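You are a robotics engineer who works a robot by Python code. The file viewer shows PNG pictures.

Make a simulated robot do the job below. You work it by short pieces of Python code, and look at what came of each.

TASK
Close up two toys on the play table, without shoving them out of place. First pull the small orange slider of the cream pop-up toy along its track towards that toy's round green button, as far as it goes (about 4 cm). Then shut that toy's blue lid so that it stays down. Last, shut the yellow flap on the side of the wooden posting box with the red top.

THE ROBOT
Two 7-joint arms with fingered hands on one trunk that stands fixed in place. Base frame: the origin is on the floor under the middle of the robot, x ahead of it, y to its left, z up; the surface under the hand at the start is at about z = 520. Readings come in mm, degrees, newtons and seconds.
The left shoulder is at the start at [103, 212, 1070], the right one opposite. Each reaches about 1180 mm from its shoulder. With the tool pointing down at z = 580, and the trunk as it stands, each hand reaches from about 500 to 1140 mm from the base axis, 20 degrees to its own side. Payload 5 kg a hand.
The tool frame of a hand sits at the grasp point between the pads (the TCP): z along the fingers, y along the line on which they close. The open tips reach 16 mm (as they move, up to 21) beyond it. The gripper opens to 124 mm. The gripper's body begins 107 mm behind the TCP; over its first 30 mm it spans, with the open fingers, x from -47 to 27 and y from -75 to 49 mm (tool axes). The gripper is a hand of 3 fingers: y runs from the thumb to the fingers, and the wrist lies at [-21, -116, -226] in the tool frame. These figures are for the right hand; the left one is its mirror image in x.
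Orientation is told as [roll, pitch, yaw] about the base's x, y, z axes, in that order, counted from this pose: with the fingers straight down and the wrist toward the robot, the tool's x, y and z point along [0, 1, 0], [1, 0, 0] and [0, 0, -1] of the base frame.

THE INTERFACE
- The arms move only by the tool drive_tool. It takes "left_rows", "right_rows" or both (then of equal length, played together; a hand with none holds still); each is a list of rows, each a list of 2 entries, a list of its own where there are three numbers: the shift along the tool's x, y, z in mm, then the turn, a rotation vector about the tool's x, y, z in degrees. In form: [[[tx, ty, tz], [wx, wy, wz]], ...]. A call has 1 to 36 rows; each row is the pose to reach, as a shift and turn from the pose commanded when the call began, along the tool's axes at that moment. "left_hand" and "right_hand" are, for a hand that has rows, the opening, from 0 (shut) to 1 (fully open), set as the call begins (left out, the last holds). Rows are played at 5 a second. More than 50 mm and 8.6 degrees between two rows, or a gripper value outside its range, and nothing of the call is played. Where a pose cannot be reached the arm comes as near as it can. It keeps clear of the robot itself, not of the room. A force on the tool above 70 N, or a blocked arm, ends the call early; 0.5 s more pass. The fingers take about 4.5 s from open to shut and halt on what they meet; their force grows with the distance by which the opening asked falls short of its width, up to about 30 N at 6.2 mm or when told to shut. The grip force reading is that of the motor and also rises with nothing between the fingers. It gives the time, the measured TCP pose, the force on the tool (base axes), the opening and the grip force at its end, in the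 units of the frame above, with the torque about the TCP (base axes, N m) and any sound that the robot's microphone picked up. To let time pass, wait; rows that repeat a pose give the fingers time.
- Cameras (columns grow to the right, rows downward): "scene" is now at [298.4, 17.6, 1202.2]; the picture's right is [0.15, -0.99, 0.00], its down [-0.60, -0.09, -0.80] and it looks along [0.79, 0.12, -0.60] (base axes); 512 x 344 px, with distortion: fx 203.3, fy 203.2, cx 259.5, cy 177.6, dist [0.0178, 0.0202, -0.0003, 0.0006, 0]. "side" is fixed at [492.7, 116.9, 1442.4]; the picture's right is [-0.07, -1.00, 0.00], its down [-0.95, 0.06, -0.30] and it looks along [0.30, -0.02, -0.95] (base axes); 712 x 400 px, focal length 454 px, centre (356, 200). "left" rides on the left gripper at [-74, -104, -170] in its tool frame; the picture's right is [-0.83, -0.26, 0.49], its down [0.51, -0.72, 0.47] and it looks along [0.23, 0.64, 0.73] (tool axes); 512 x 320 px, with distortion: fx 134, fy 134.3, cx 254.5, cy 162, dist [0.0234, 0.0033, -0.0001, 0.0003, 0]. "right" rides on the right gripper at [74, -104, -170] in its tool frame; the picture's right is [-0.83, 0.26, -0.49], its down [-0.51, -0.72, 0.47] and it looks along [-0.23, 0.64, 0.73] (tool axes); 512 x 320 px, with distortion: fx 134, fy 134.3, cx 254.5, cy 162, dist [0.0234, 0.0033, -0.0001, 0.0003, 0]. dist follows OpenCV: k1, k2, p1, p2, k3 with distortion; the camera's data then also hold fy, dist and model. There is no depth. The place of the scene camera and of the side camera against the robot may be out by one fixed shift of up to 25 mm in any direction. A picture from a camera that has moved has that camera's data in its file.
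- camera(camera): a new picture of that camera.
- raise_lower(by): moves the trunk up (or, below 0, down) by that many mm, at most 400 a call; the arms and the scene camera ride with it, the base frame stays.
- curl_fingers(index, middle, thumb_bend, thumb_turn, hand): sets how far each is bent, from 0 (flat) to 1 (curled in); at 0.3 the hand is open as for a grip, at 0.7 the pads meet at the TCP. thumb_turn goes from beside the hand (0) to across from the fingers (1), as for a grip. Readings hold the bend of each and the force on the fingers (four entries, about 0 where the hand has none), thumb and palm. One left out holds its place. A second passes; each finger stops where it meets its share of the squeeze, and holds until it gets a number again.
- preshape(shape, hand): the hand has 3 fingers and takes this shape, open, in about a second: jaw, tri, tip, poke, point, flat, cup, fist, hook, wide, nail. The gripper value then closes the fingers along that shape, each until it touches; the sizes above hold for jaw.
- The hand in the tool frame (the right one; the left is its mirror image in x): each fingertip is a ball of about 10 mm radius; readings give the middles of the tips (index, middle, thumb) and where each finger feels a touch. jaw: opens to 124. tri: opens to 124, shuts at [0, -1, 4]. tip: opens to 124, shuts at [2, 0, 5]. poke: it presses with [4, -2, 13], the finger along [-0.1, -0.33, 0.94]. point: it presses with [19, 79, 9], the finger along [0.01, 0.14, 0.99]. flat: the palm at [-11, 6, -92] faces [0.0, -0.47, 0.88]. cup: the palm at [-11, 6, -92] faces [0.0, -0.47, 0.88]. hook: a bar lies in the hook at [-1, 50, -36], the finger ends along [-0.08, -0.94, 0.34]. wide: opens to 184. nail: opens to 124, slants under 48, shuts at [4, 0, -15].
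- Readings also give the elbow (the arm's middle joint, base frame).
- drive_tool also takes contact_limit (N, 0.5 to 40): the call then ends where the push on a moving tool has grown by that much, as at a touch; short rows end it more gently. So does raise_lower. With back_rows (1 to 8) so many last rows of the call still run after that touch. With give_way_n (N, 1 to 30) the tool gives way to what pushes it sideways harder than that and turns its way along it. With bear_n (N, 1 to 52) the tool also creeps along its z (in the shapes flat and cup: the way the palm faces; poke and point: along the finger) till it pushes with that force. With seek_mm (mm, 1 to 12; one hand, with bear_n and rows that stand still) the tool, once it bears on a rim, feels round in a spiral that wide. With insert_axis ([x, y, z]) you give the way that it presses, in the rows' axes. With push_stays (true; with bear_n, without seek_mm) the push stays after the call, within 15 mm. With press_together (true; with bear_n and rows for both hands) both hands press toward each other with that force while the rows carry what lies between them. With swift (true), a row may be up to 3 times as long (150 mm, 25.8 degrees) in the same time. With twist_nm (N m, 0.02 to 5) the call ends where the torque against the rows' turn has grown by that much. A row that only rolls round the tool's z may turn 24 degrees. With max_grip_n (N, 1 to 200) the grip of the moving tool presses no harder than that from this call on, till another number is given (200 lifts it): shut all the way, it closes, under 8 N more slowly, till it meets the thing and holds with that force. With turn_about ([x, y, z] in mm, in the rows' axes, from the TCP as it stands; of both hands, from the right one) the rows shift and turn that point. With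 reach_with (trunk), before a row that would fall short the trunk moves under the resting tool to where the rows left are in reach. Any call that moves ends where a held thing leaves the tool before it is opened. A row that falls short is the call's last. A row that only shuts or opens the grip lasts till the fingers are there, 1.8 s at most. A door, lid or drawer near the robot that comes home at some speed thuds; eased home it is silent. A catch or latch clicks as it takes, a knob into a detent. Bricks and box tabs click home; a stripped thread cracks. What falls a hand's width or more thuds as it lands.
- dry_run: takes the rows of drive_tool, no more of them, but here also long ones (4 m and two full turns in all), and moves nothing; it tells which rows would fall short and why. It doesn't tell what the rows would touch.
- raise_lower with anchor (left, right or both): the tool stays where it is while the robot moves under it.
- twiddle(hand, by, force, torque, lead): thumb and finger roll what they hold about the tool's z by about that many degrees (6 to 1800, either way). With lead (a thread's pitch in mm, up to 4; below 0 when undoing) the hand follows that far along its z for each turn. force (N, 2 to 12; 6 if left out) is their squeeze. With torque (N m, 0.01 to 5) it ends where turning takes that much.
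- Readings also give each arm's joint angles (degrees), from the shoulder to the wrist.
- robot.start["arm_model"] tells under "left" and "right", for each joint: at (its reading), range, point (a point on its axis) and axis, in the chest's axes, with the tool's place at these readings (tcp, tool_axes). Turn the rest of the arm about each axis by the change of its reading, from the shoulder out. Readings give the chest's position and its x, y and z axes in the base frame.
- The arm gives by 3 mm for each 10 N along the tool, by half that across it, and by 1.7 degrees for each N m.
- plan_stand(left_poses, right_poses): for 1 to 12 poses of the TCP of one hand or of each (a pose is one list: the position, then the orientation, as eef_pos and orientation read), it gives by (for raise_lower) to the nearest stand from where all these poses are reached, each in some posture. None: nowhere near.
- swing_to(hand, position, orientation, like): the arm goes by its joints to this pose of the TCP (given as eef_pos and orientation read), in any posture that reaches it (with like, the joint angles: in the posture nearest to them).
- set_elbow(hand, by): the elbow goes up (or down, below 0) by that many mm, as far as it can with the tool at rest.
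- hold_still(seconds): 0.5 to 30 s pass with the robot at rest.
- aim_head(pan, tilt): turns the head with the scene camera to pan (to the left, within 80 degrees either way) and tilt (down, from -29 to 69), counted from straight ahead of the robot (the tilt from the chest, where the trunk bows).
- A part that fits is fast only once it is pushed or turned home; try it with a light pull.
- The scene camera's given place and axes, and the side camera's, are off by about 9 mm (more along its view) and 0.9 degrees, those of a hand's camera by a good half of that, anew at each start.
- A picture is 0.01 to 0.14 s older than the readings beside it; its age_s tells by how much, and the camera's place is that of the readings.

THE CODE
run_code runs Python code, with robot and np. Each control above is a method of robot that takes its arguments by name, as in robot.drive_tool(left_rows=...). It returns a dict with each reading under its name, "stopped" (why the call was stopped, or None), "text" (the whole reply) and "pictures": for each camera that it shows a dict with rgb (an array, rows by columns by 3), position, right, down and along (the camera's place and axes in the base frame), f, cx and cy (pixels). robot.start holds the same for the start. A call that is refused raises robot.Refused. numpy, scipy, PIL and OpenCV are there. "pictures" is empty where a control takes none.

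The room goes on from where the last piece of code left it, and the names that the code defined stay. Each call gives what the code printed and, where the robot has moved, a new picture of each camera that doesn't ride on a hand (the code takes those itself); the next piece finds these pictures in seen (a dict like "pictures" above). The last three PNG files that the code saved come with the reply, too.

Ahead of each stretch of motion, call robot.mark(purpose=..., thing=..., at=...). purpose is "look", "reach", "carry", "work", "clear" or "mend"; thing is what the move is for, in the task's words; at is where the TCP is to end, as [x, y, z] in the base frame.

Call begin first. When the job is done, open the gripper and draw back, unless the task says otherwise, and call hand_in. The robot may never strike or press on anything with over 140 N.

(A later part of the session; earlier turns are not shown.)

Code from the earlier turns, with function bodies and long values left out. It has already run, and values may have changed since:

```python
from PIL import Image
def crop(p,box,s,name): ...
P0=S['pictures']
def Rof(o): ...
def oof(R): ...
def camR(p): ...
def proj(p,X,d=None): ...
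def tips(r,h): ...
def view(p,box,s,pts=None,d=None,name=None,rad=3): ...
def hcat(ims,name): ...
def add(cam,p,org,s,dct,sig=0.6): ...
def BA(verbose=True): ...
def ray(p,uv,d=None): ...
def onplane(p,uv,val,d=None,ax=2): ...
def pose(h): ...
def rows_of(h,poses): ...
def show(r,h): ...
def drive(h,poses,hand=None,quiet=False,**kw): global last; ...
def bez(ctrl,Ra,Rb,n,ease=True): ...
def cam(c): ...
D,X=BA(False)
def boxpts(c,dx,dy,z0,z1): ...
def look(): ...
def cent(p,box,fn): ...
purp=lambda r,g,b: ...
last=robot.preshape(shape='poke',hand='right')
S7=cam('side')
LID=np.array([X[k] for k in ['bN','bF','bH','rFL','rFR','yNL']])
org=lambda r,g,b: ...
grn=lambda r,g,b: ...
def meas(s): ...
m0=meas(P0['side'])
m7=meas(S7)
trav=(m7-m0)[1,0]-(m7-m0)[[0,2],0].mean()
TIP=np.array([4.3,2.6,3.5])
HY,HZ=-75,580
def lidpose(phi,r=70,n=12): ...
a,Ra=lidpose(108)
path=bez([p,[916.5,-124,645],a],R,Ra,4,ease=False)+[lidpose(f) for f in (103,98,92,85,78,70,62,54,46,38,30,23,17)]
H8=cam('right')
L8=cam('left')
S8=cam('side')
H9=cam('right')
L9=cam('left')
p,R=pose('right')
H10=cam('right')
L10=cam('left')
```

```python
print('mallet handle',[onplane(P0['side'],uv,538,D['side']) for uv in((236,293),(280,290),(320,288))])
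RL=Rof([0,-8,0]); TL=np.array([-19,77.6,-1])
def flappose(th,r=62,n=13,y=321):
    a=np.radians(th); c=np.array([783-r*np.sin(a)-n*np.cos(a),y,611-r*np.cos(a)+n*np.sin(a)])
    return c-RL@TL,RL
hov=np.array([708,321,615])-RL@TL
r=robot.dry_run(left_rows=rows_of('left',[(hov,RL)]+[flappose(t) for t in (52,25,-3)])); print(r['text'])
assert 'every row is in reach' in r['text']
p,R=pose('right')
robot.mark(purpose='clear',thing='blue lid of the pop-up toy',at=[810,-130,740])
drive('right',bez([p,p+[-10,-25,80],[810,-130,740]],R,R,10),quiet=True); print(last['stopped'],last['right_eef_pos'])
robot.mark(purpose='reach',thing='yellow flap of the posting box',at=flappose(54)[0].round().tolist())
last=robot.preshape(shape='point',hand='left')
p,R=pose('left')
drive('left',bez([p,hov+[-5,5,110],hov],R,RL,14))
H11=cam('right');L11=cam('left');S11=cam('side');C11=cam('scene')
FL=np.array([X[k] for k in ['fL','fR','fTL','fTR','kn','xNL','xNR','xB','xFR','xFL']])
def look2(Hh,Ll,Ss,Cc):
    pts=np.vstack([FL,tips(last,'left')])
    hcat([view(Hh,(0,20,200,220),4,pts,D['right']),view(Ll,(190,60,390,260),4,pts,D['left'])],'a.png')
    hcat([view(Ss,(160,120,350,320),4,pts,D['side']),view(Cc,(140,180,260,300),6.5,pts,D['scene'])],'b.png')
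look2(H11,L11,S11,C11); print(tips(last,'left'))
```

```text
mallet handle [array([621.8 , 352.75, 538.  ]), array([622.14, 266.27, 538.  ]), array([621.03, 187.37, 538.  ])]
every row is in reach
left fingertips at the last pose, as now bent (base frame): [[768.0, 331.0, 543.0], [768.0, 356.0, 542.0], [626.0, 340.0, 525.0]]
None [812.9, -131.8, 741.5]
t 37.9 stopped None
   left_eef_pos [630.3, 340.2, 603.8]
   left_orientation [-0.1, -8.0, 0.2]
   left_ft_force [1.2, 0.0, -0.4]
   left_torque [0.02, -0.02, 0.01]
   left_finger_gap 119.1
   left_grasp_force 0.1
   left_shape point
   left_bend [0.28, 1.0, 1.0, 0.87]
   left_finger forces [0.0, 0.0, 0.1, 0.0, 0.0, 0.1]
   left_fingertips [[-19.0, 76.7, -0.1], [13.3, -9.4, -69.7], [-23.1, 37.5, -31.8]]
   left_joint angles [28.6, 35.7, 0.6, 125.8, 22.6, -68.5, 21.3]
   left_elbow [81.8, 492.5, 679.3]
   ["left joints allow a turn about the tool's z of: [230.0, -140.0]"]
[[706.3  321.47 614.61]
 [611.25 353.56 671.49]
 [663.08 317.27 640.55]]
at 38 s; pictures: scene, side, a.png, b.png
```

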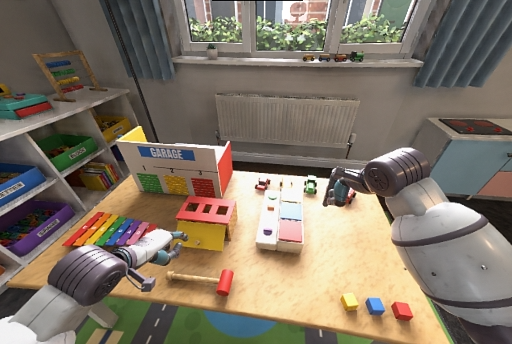

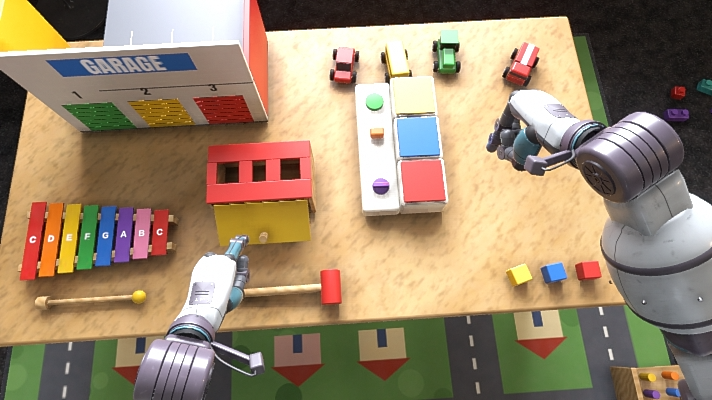

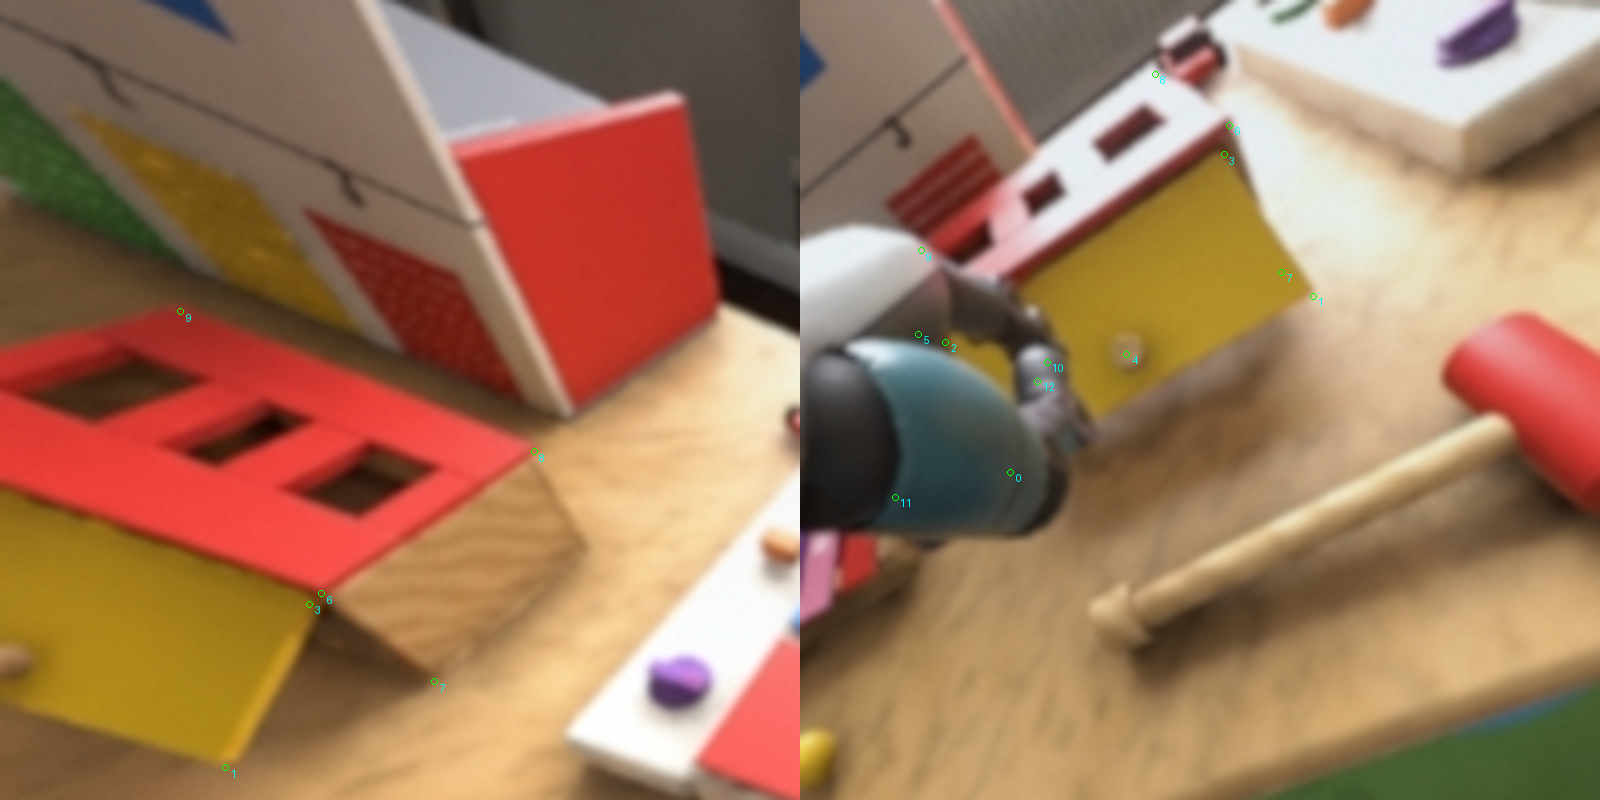

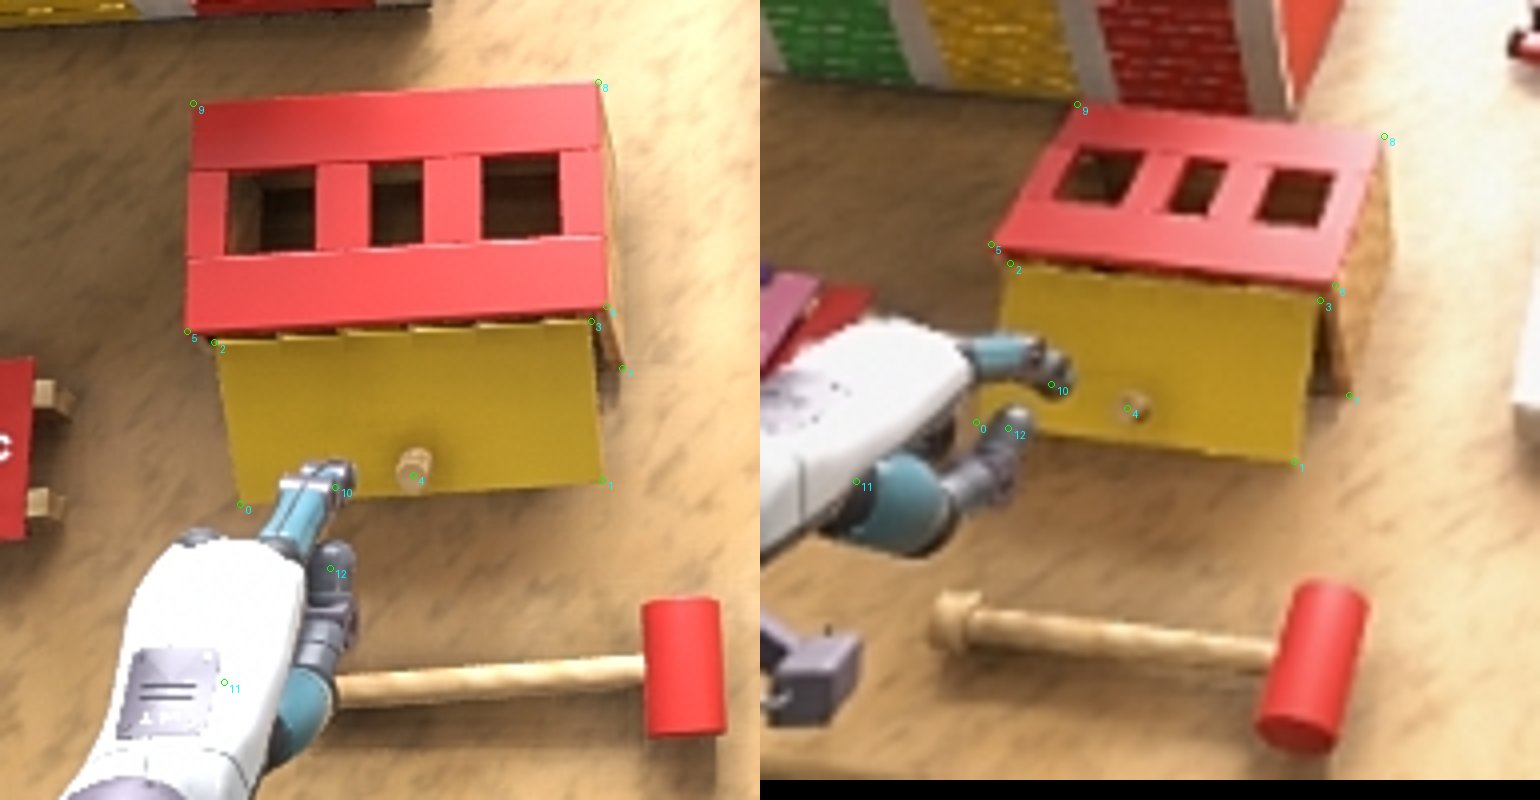

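```python
TL=np.array([-19,76.7,0])
robot.mark(purpose='work',thing='yellow flap of the posting box',at=flappose(0)[0].round().tolist())
p,R=pose('left')
a,_=flappose(57)
drive('left',bez([p,a],R,RL,3,ease=False)+[flappose(t) for t in (52,46,40,34,28,22,16,11,7)],contact_limit=5)
H12=cam('right');L12=cam('left');S12=cam('side');C12=cam('scene')
look2(H12,L12,S12,C12); print(tips(last,'left'))
red=lambda r,g,b:(r>g+90)&(g<b+25)
def boxpos(s):
    c,n=cent(s,(195,130,325,210),red); return onplane(s,c,622,D['side']),n
print(boxpos(P0['side']),boxpos(S11),boxpos(S12))
```

```text
t 41.9 stopped None
   left_eef_pos [689.8, 338.6, 541.0]
   left_orientation [-0.1, -8.0, 0.2]
   left_ft_force [0.7, -0.9, 0.2]
   left_torque [0.01, 0.02, 0.01]
   left_finger_gap 119.1
   left_grasp_force 0.2
   left_shape point
   left_bend [0.28, 1.0, 1.0, 0.87]
   left_finger forces [0.1, 0.1, 0.1, 0.1, 0.0, 0.0]
   left_fingertips [[-19.0, 76.7, -0.1], [13.3, -9.4, -69.7], [-23.1, 37.5, -31.8]]
   left_joint angles [34.5, 32.4, -4.6, 113.6, 20.0, -61.6, 18.6]
   left_elbow [119.1, 465.2, 662.5]
   ["left joints allow a turn about the tool's z of: [220.0, -160.0]", 'heard: click']
[[765.8  319.87 551.81]
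 [670.75 351.96 608.69]
 [722.58 315.67 577.75]]
(array([841.26, 292.03, 622.  ]), 4764) (array([841.17, 291.97, 622.  ]), 4772) (array([841.38, 291.9 , 622.  ]), 4764)
at 42 s; pictures: scene, side, a.png, b.png
```

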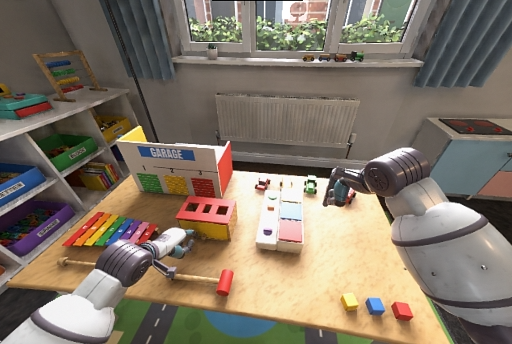

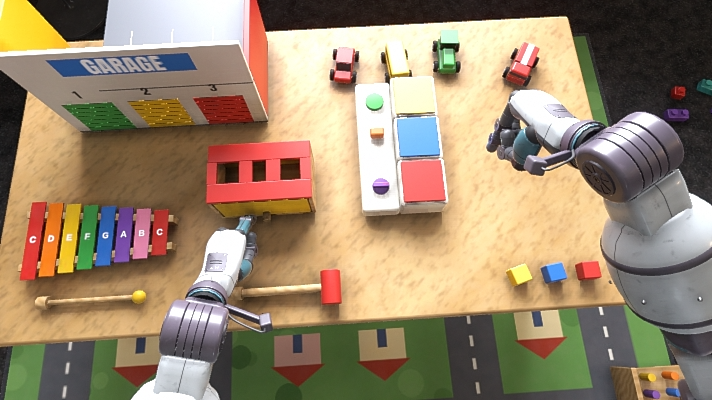

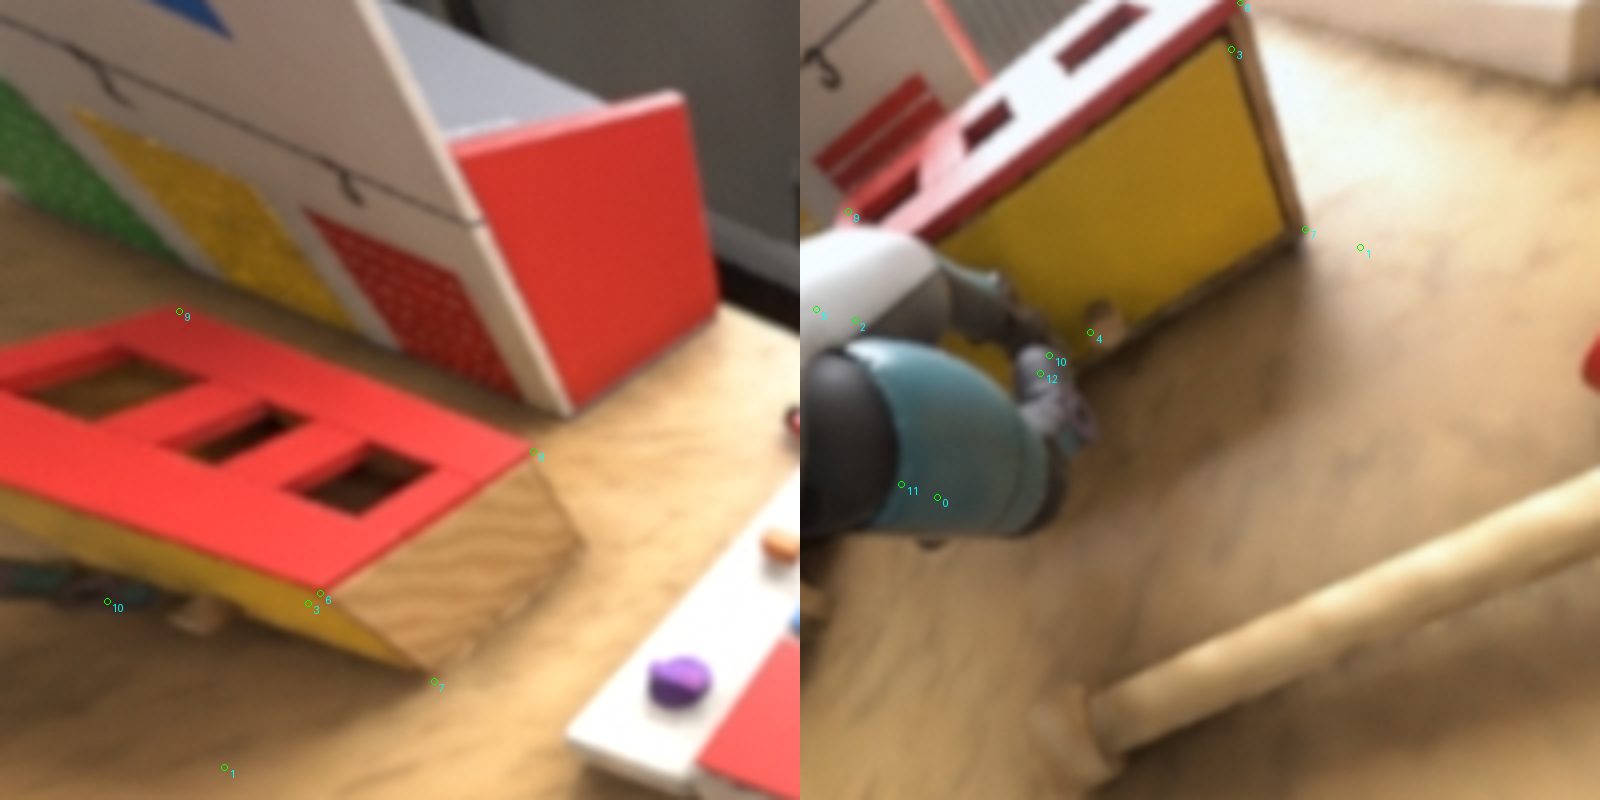

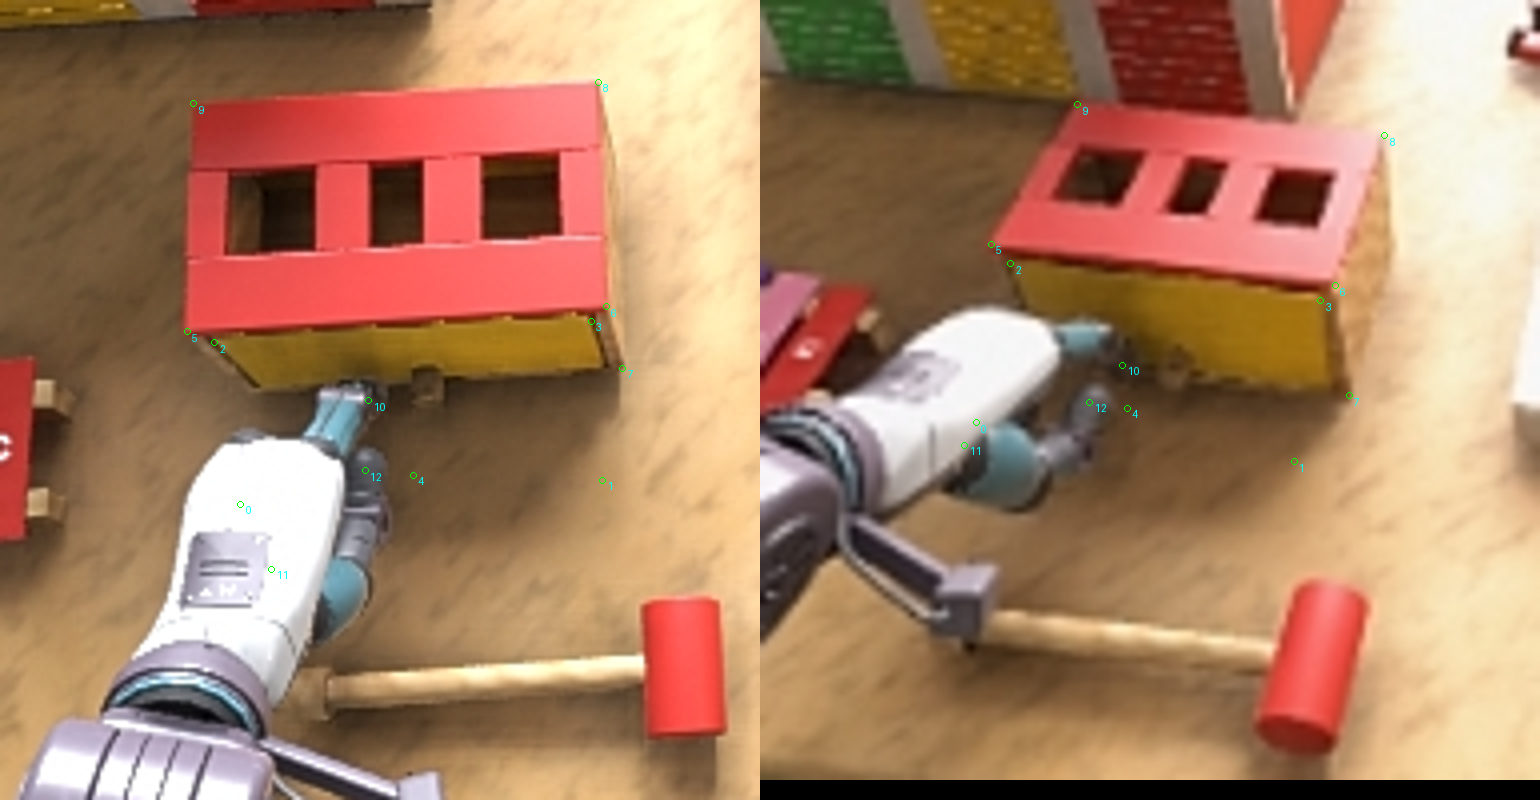

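```python
def bright(im,g=0.65):
    return Image.fromarray((255*(np.asarray(im)/255.)**g).astype(np.uint8))
hcat([bright(view(L12,(275,52,330,135),11)),bright(view(H12,(60,155,125,200),11))],'a.png')
hcat([bright(view(S12,(200,190,325,228),11))],'b.png')
```

```text
at 42 s; pictures: a.png, b.png
```

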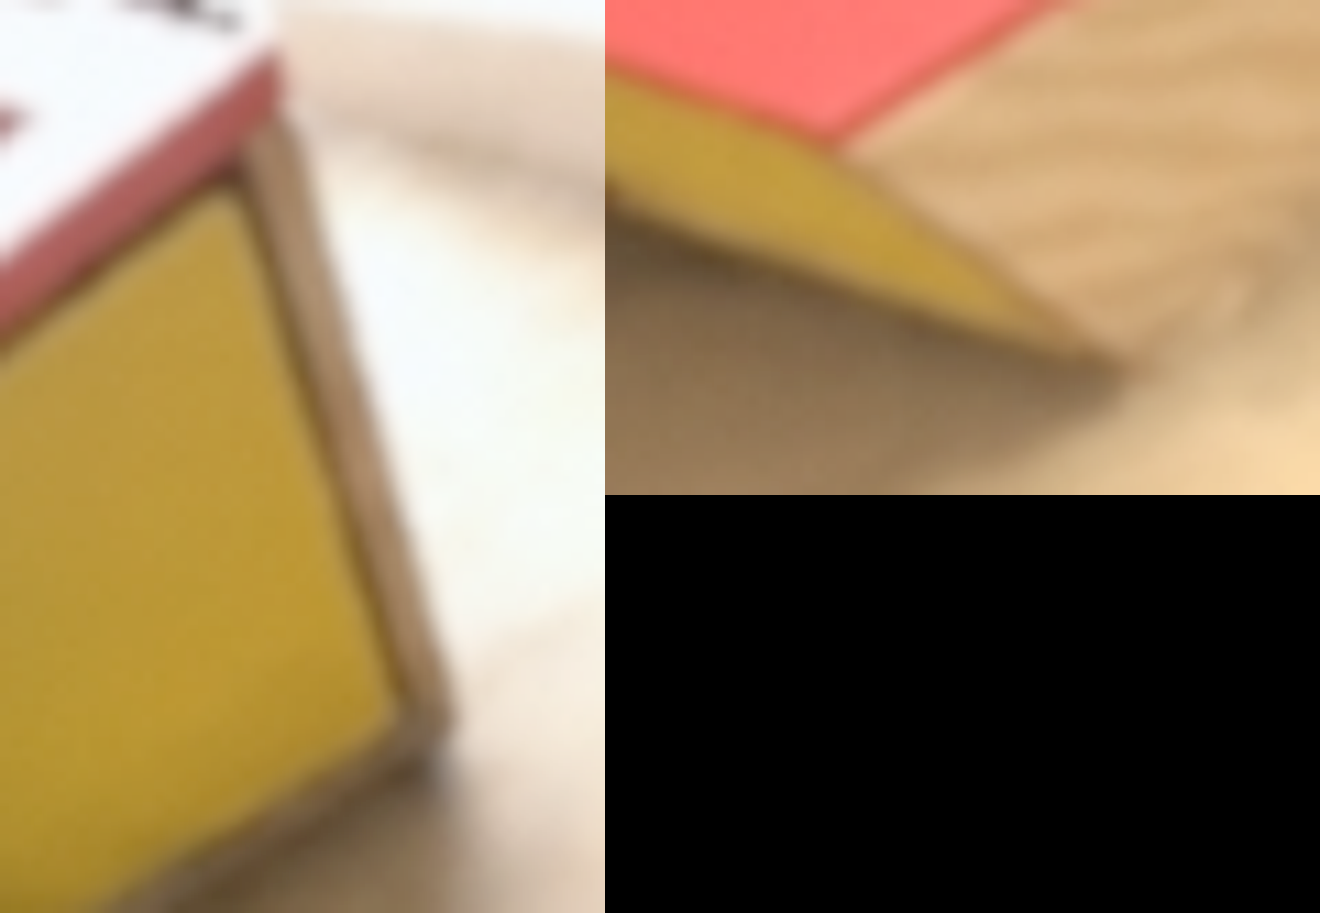

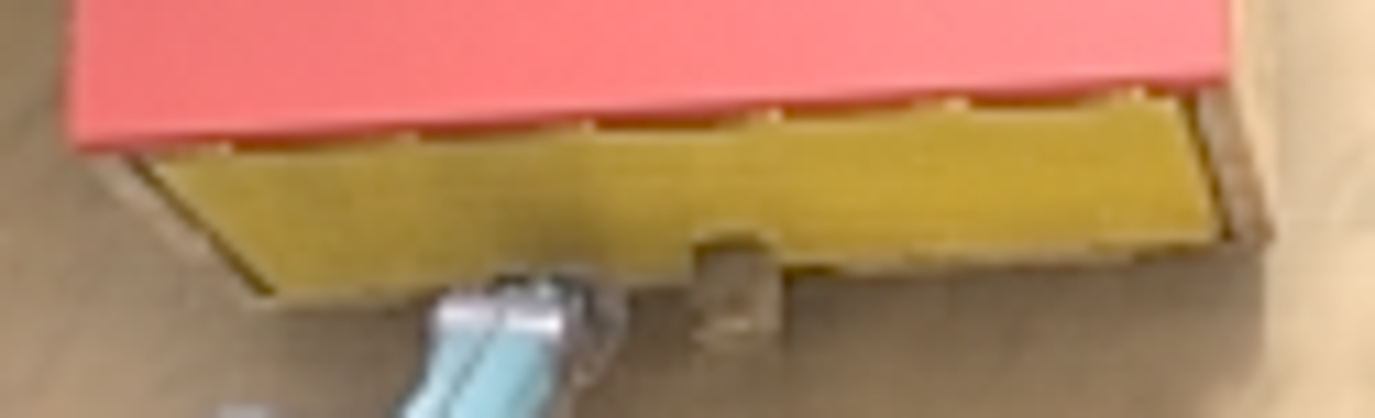

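```python
p,R=pose('left')
robot.mark(purpose='clear',thing='yellow flap of the posting box',at=[630,385,720])
drive('left',bez([p,p+[-50,0,35],[630,385,720]],R,R,10),quiet=True); print(last['stopped'],last['left_eef_pos'],[l for l in last['text'].split('\n') if 'heard' in l])
last=robot.preshape(shape='jaw',hand='left')
robot.mark(purpose='clear',thing='blue lid of the pop-up toy',at=last['right_eef_pos'])
last=robot.preshape(shape='jaw',hand='right'); print(last['left_finger_gap'],last['right_finger_gap'],[l for l in last['text'].split('\n') if 'heard' in l])
S13=cam('side');L13=cam('left')
print(meas(S13)-m0,boxpos(S13))
view(S13,(180,20,560,320),3.5,name='a.png'); view(L13,(200,0,512,240),4,name='b.png')
```

```text
None [628.3, 384.8, 719.0] []
117.0 115.1 []
[[ 3.27  0.65  0.  ]
 [43.76 -0.1   0.  ]
 [ 3.43 -1.62  0.  ]] (array([841.39, 292.11, 622.  ]), 4775)
at 47 s; pictures: scene, side, a.png, b.png
```

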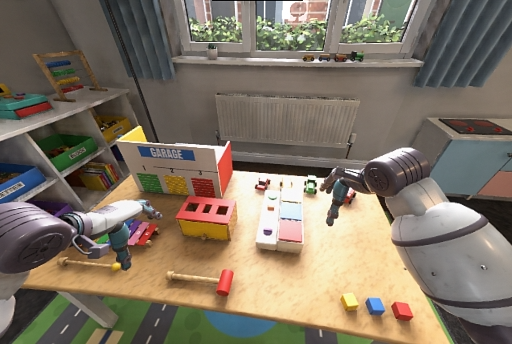

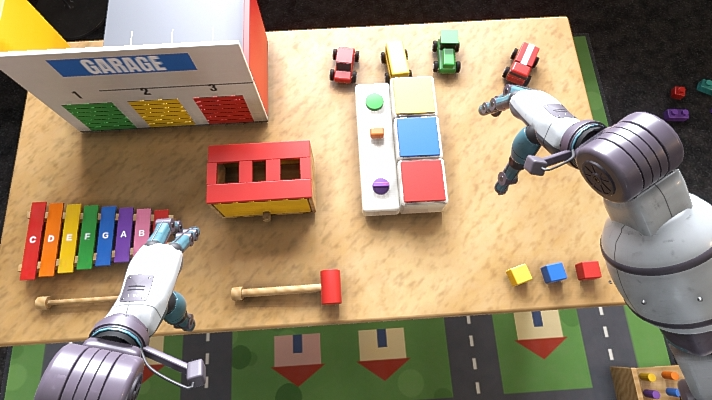

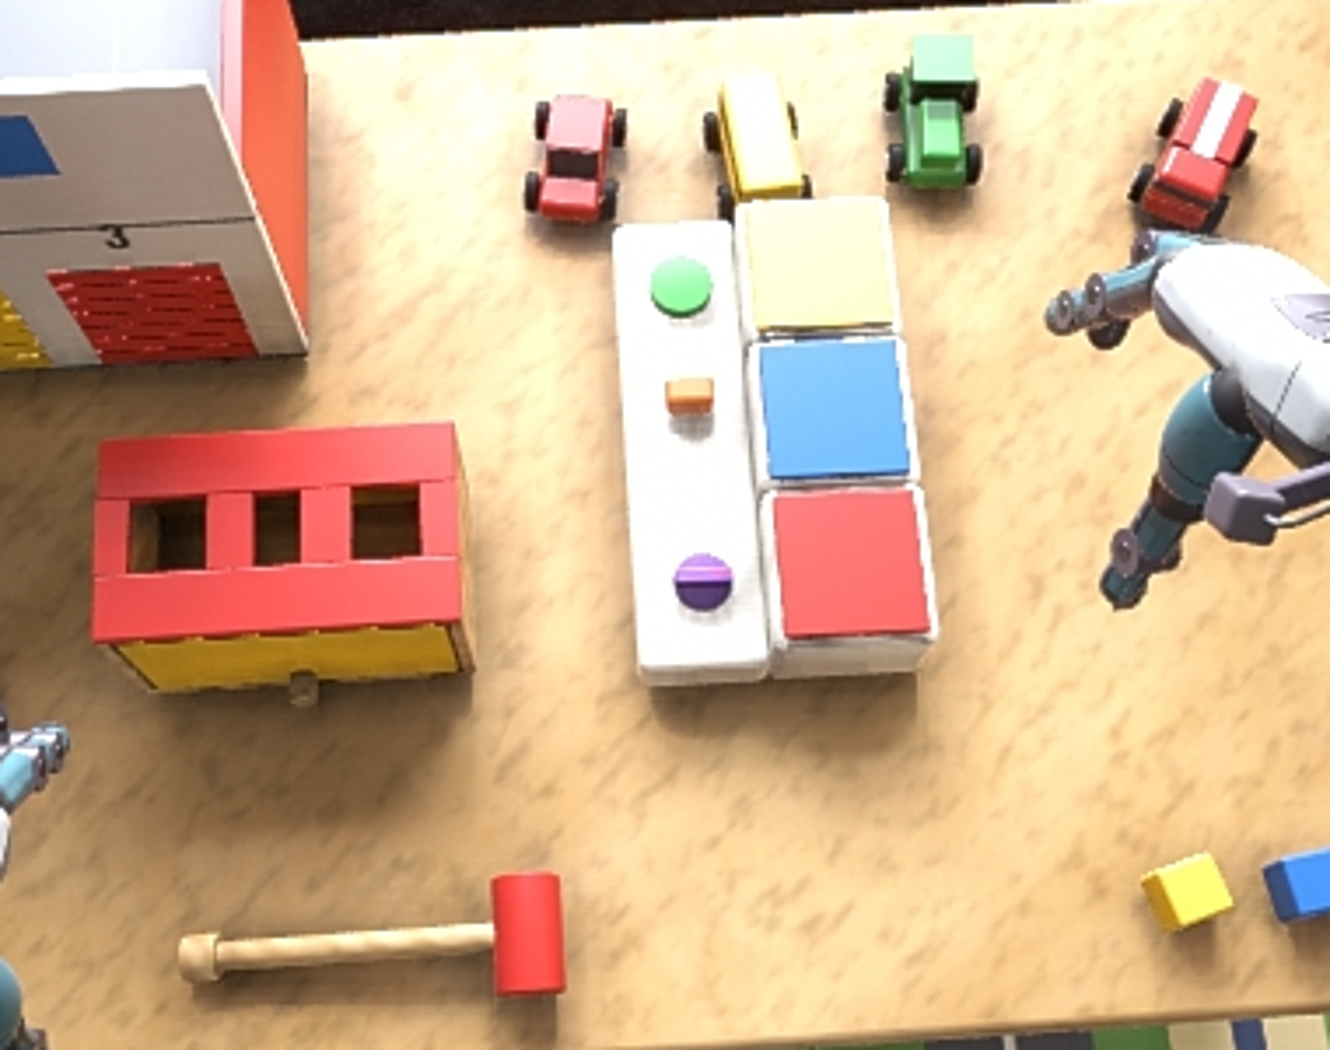

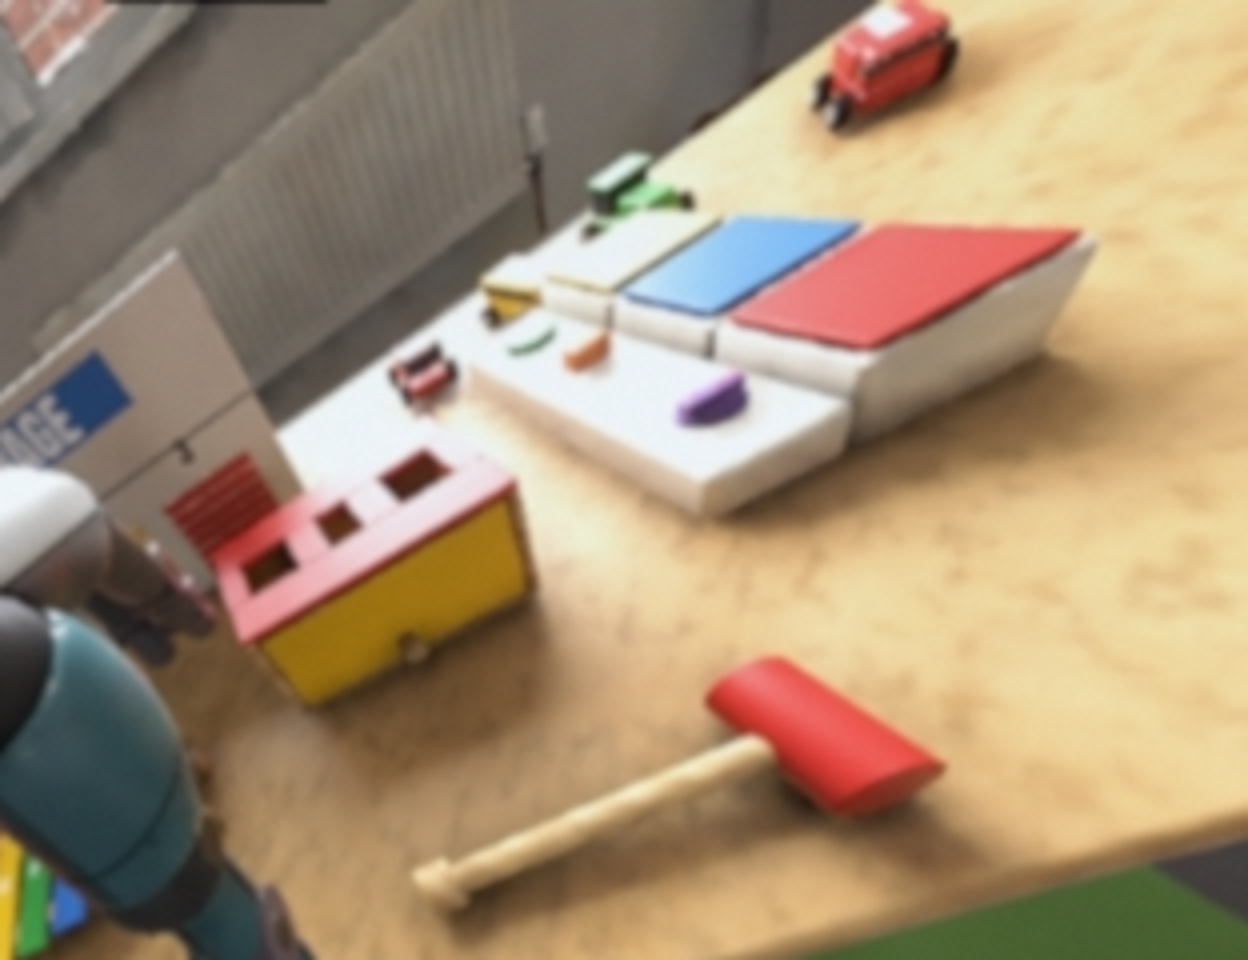

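Request:
hand_in()

```text
Handed in.
```

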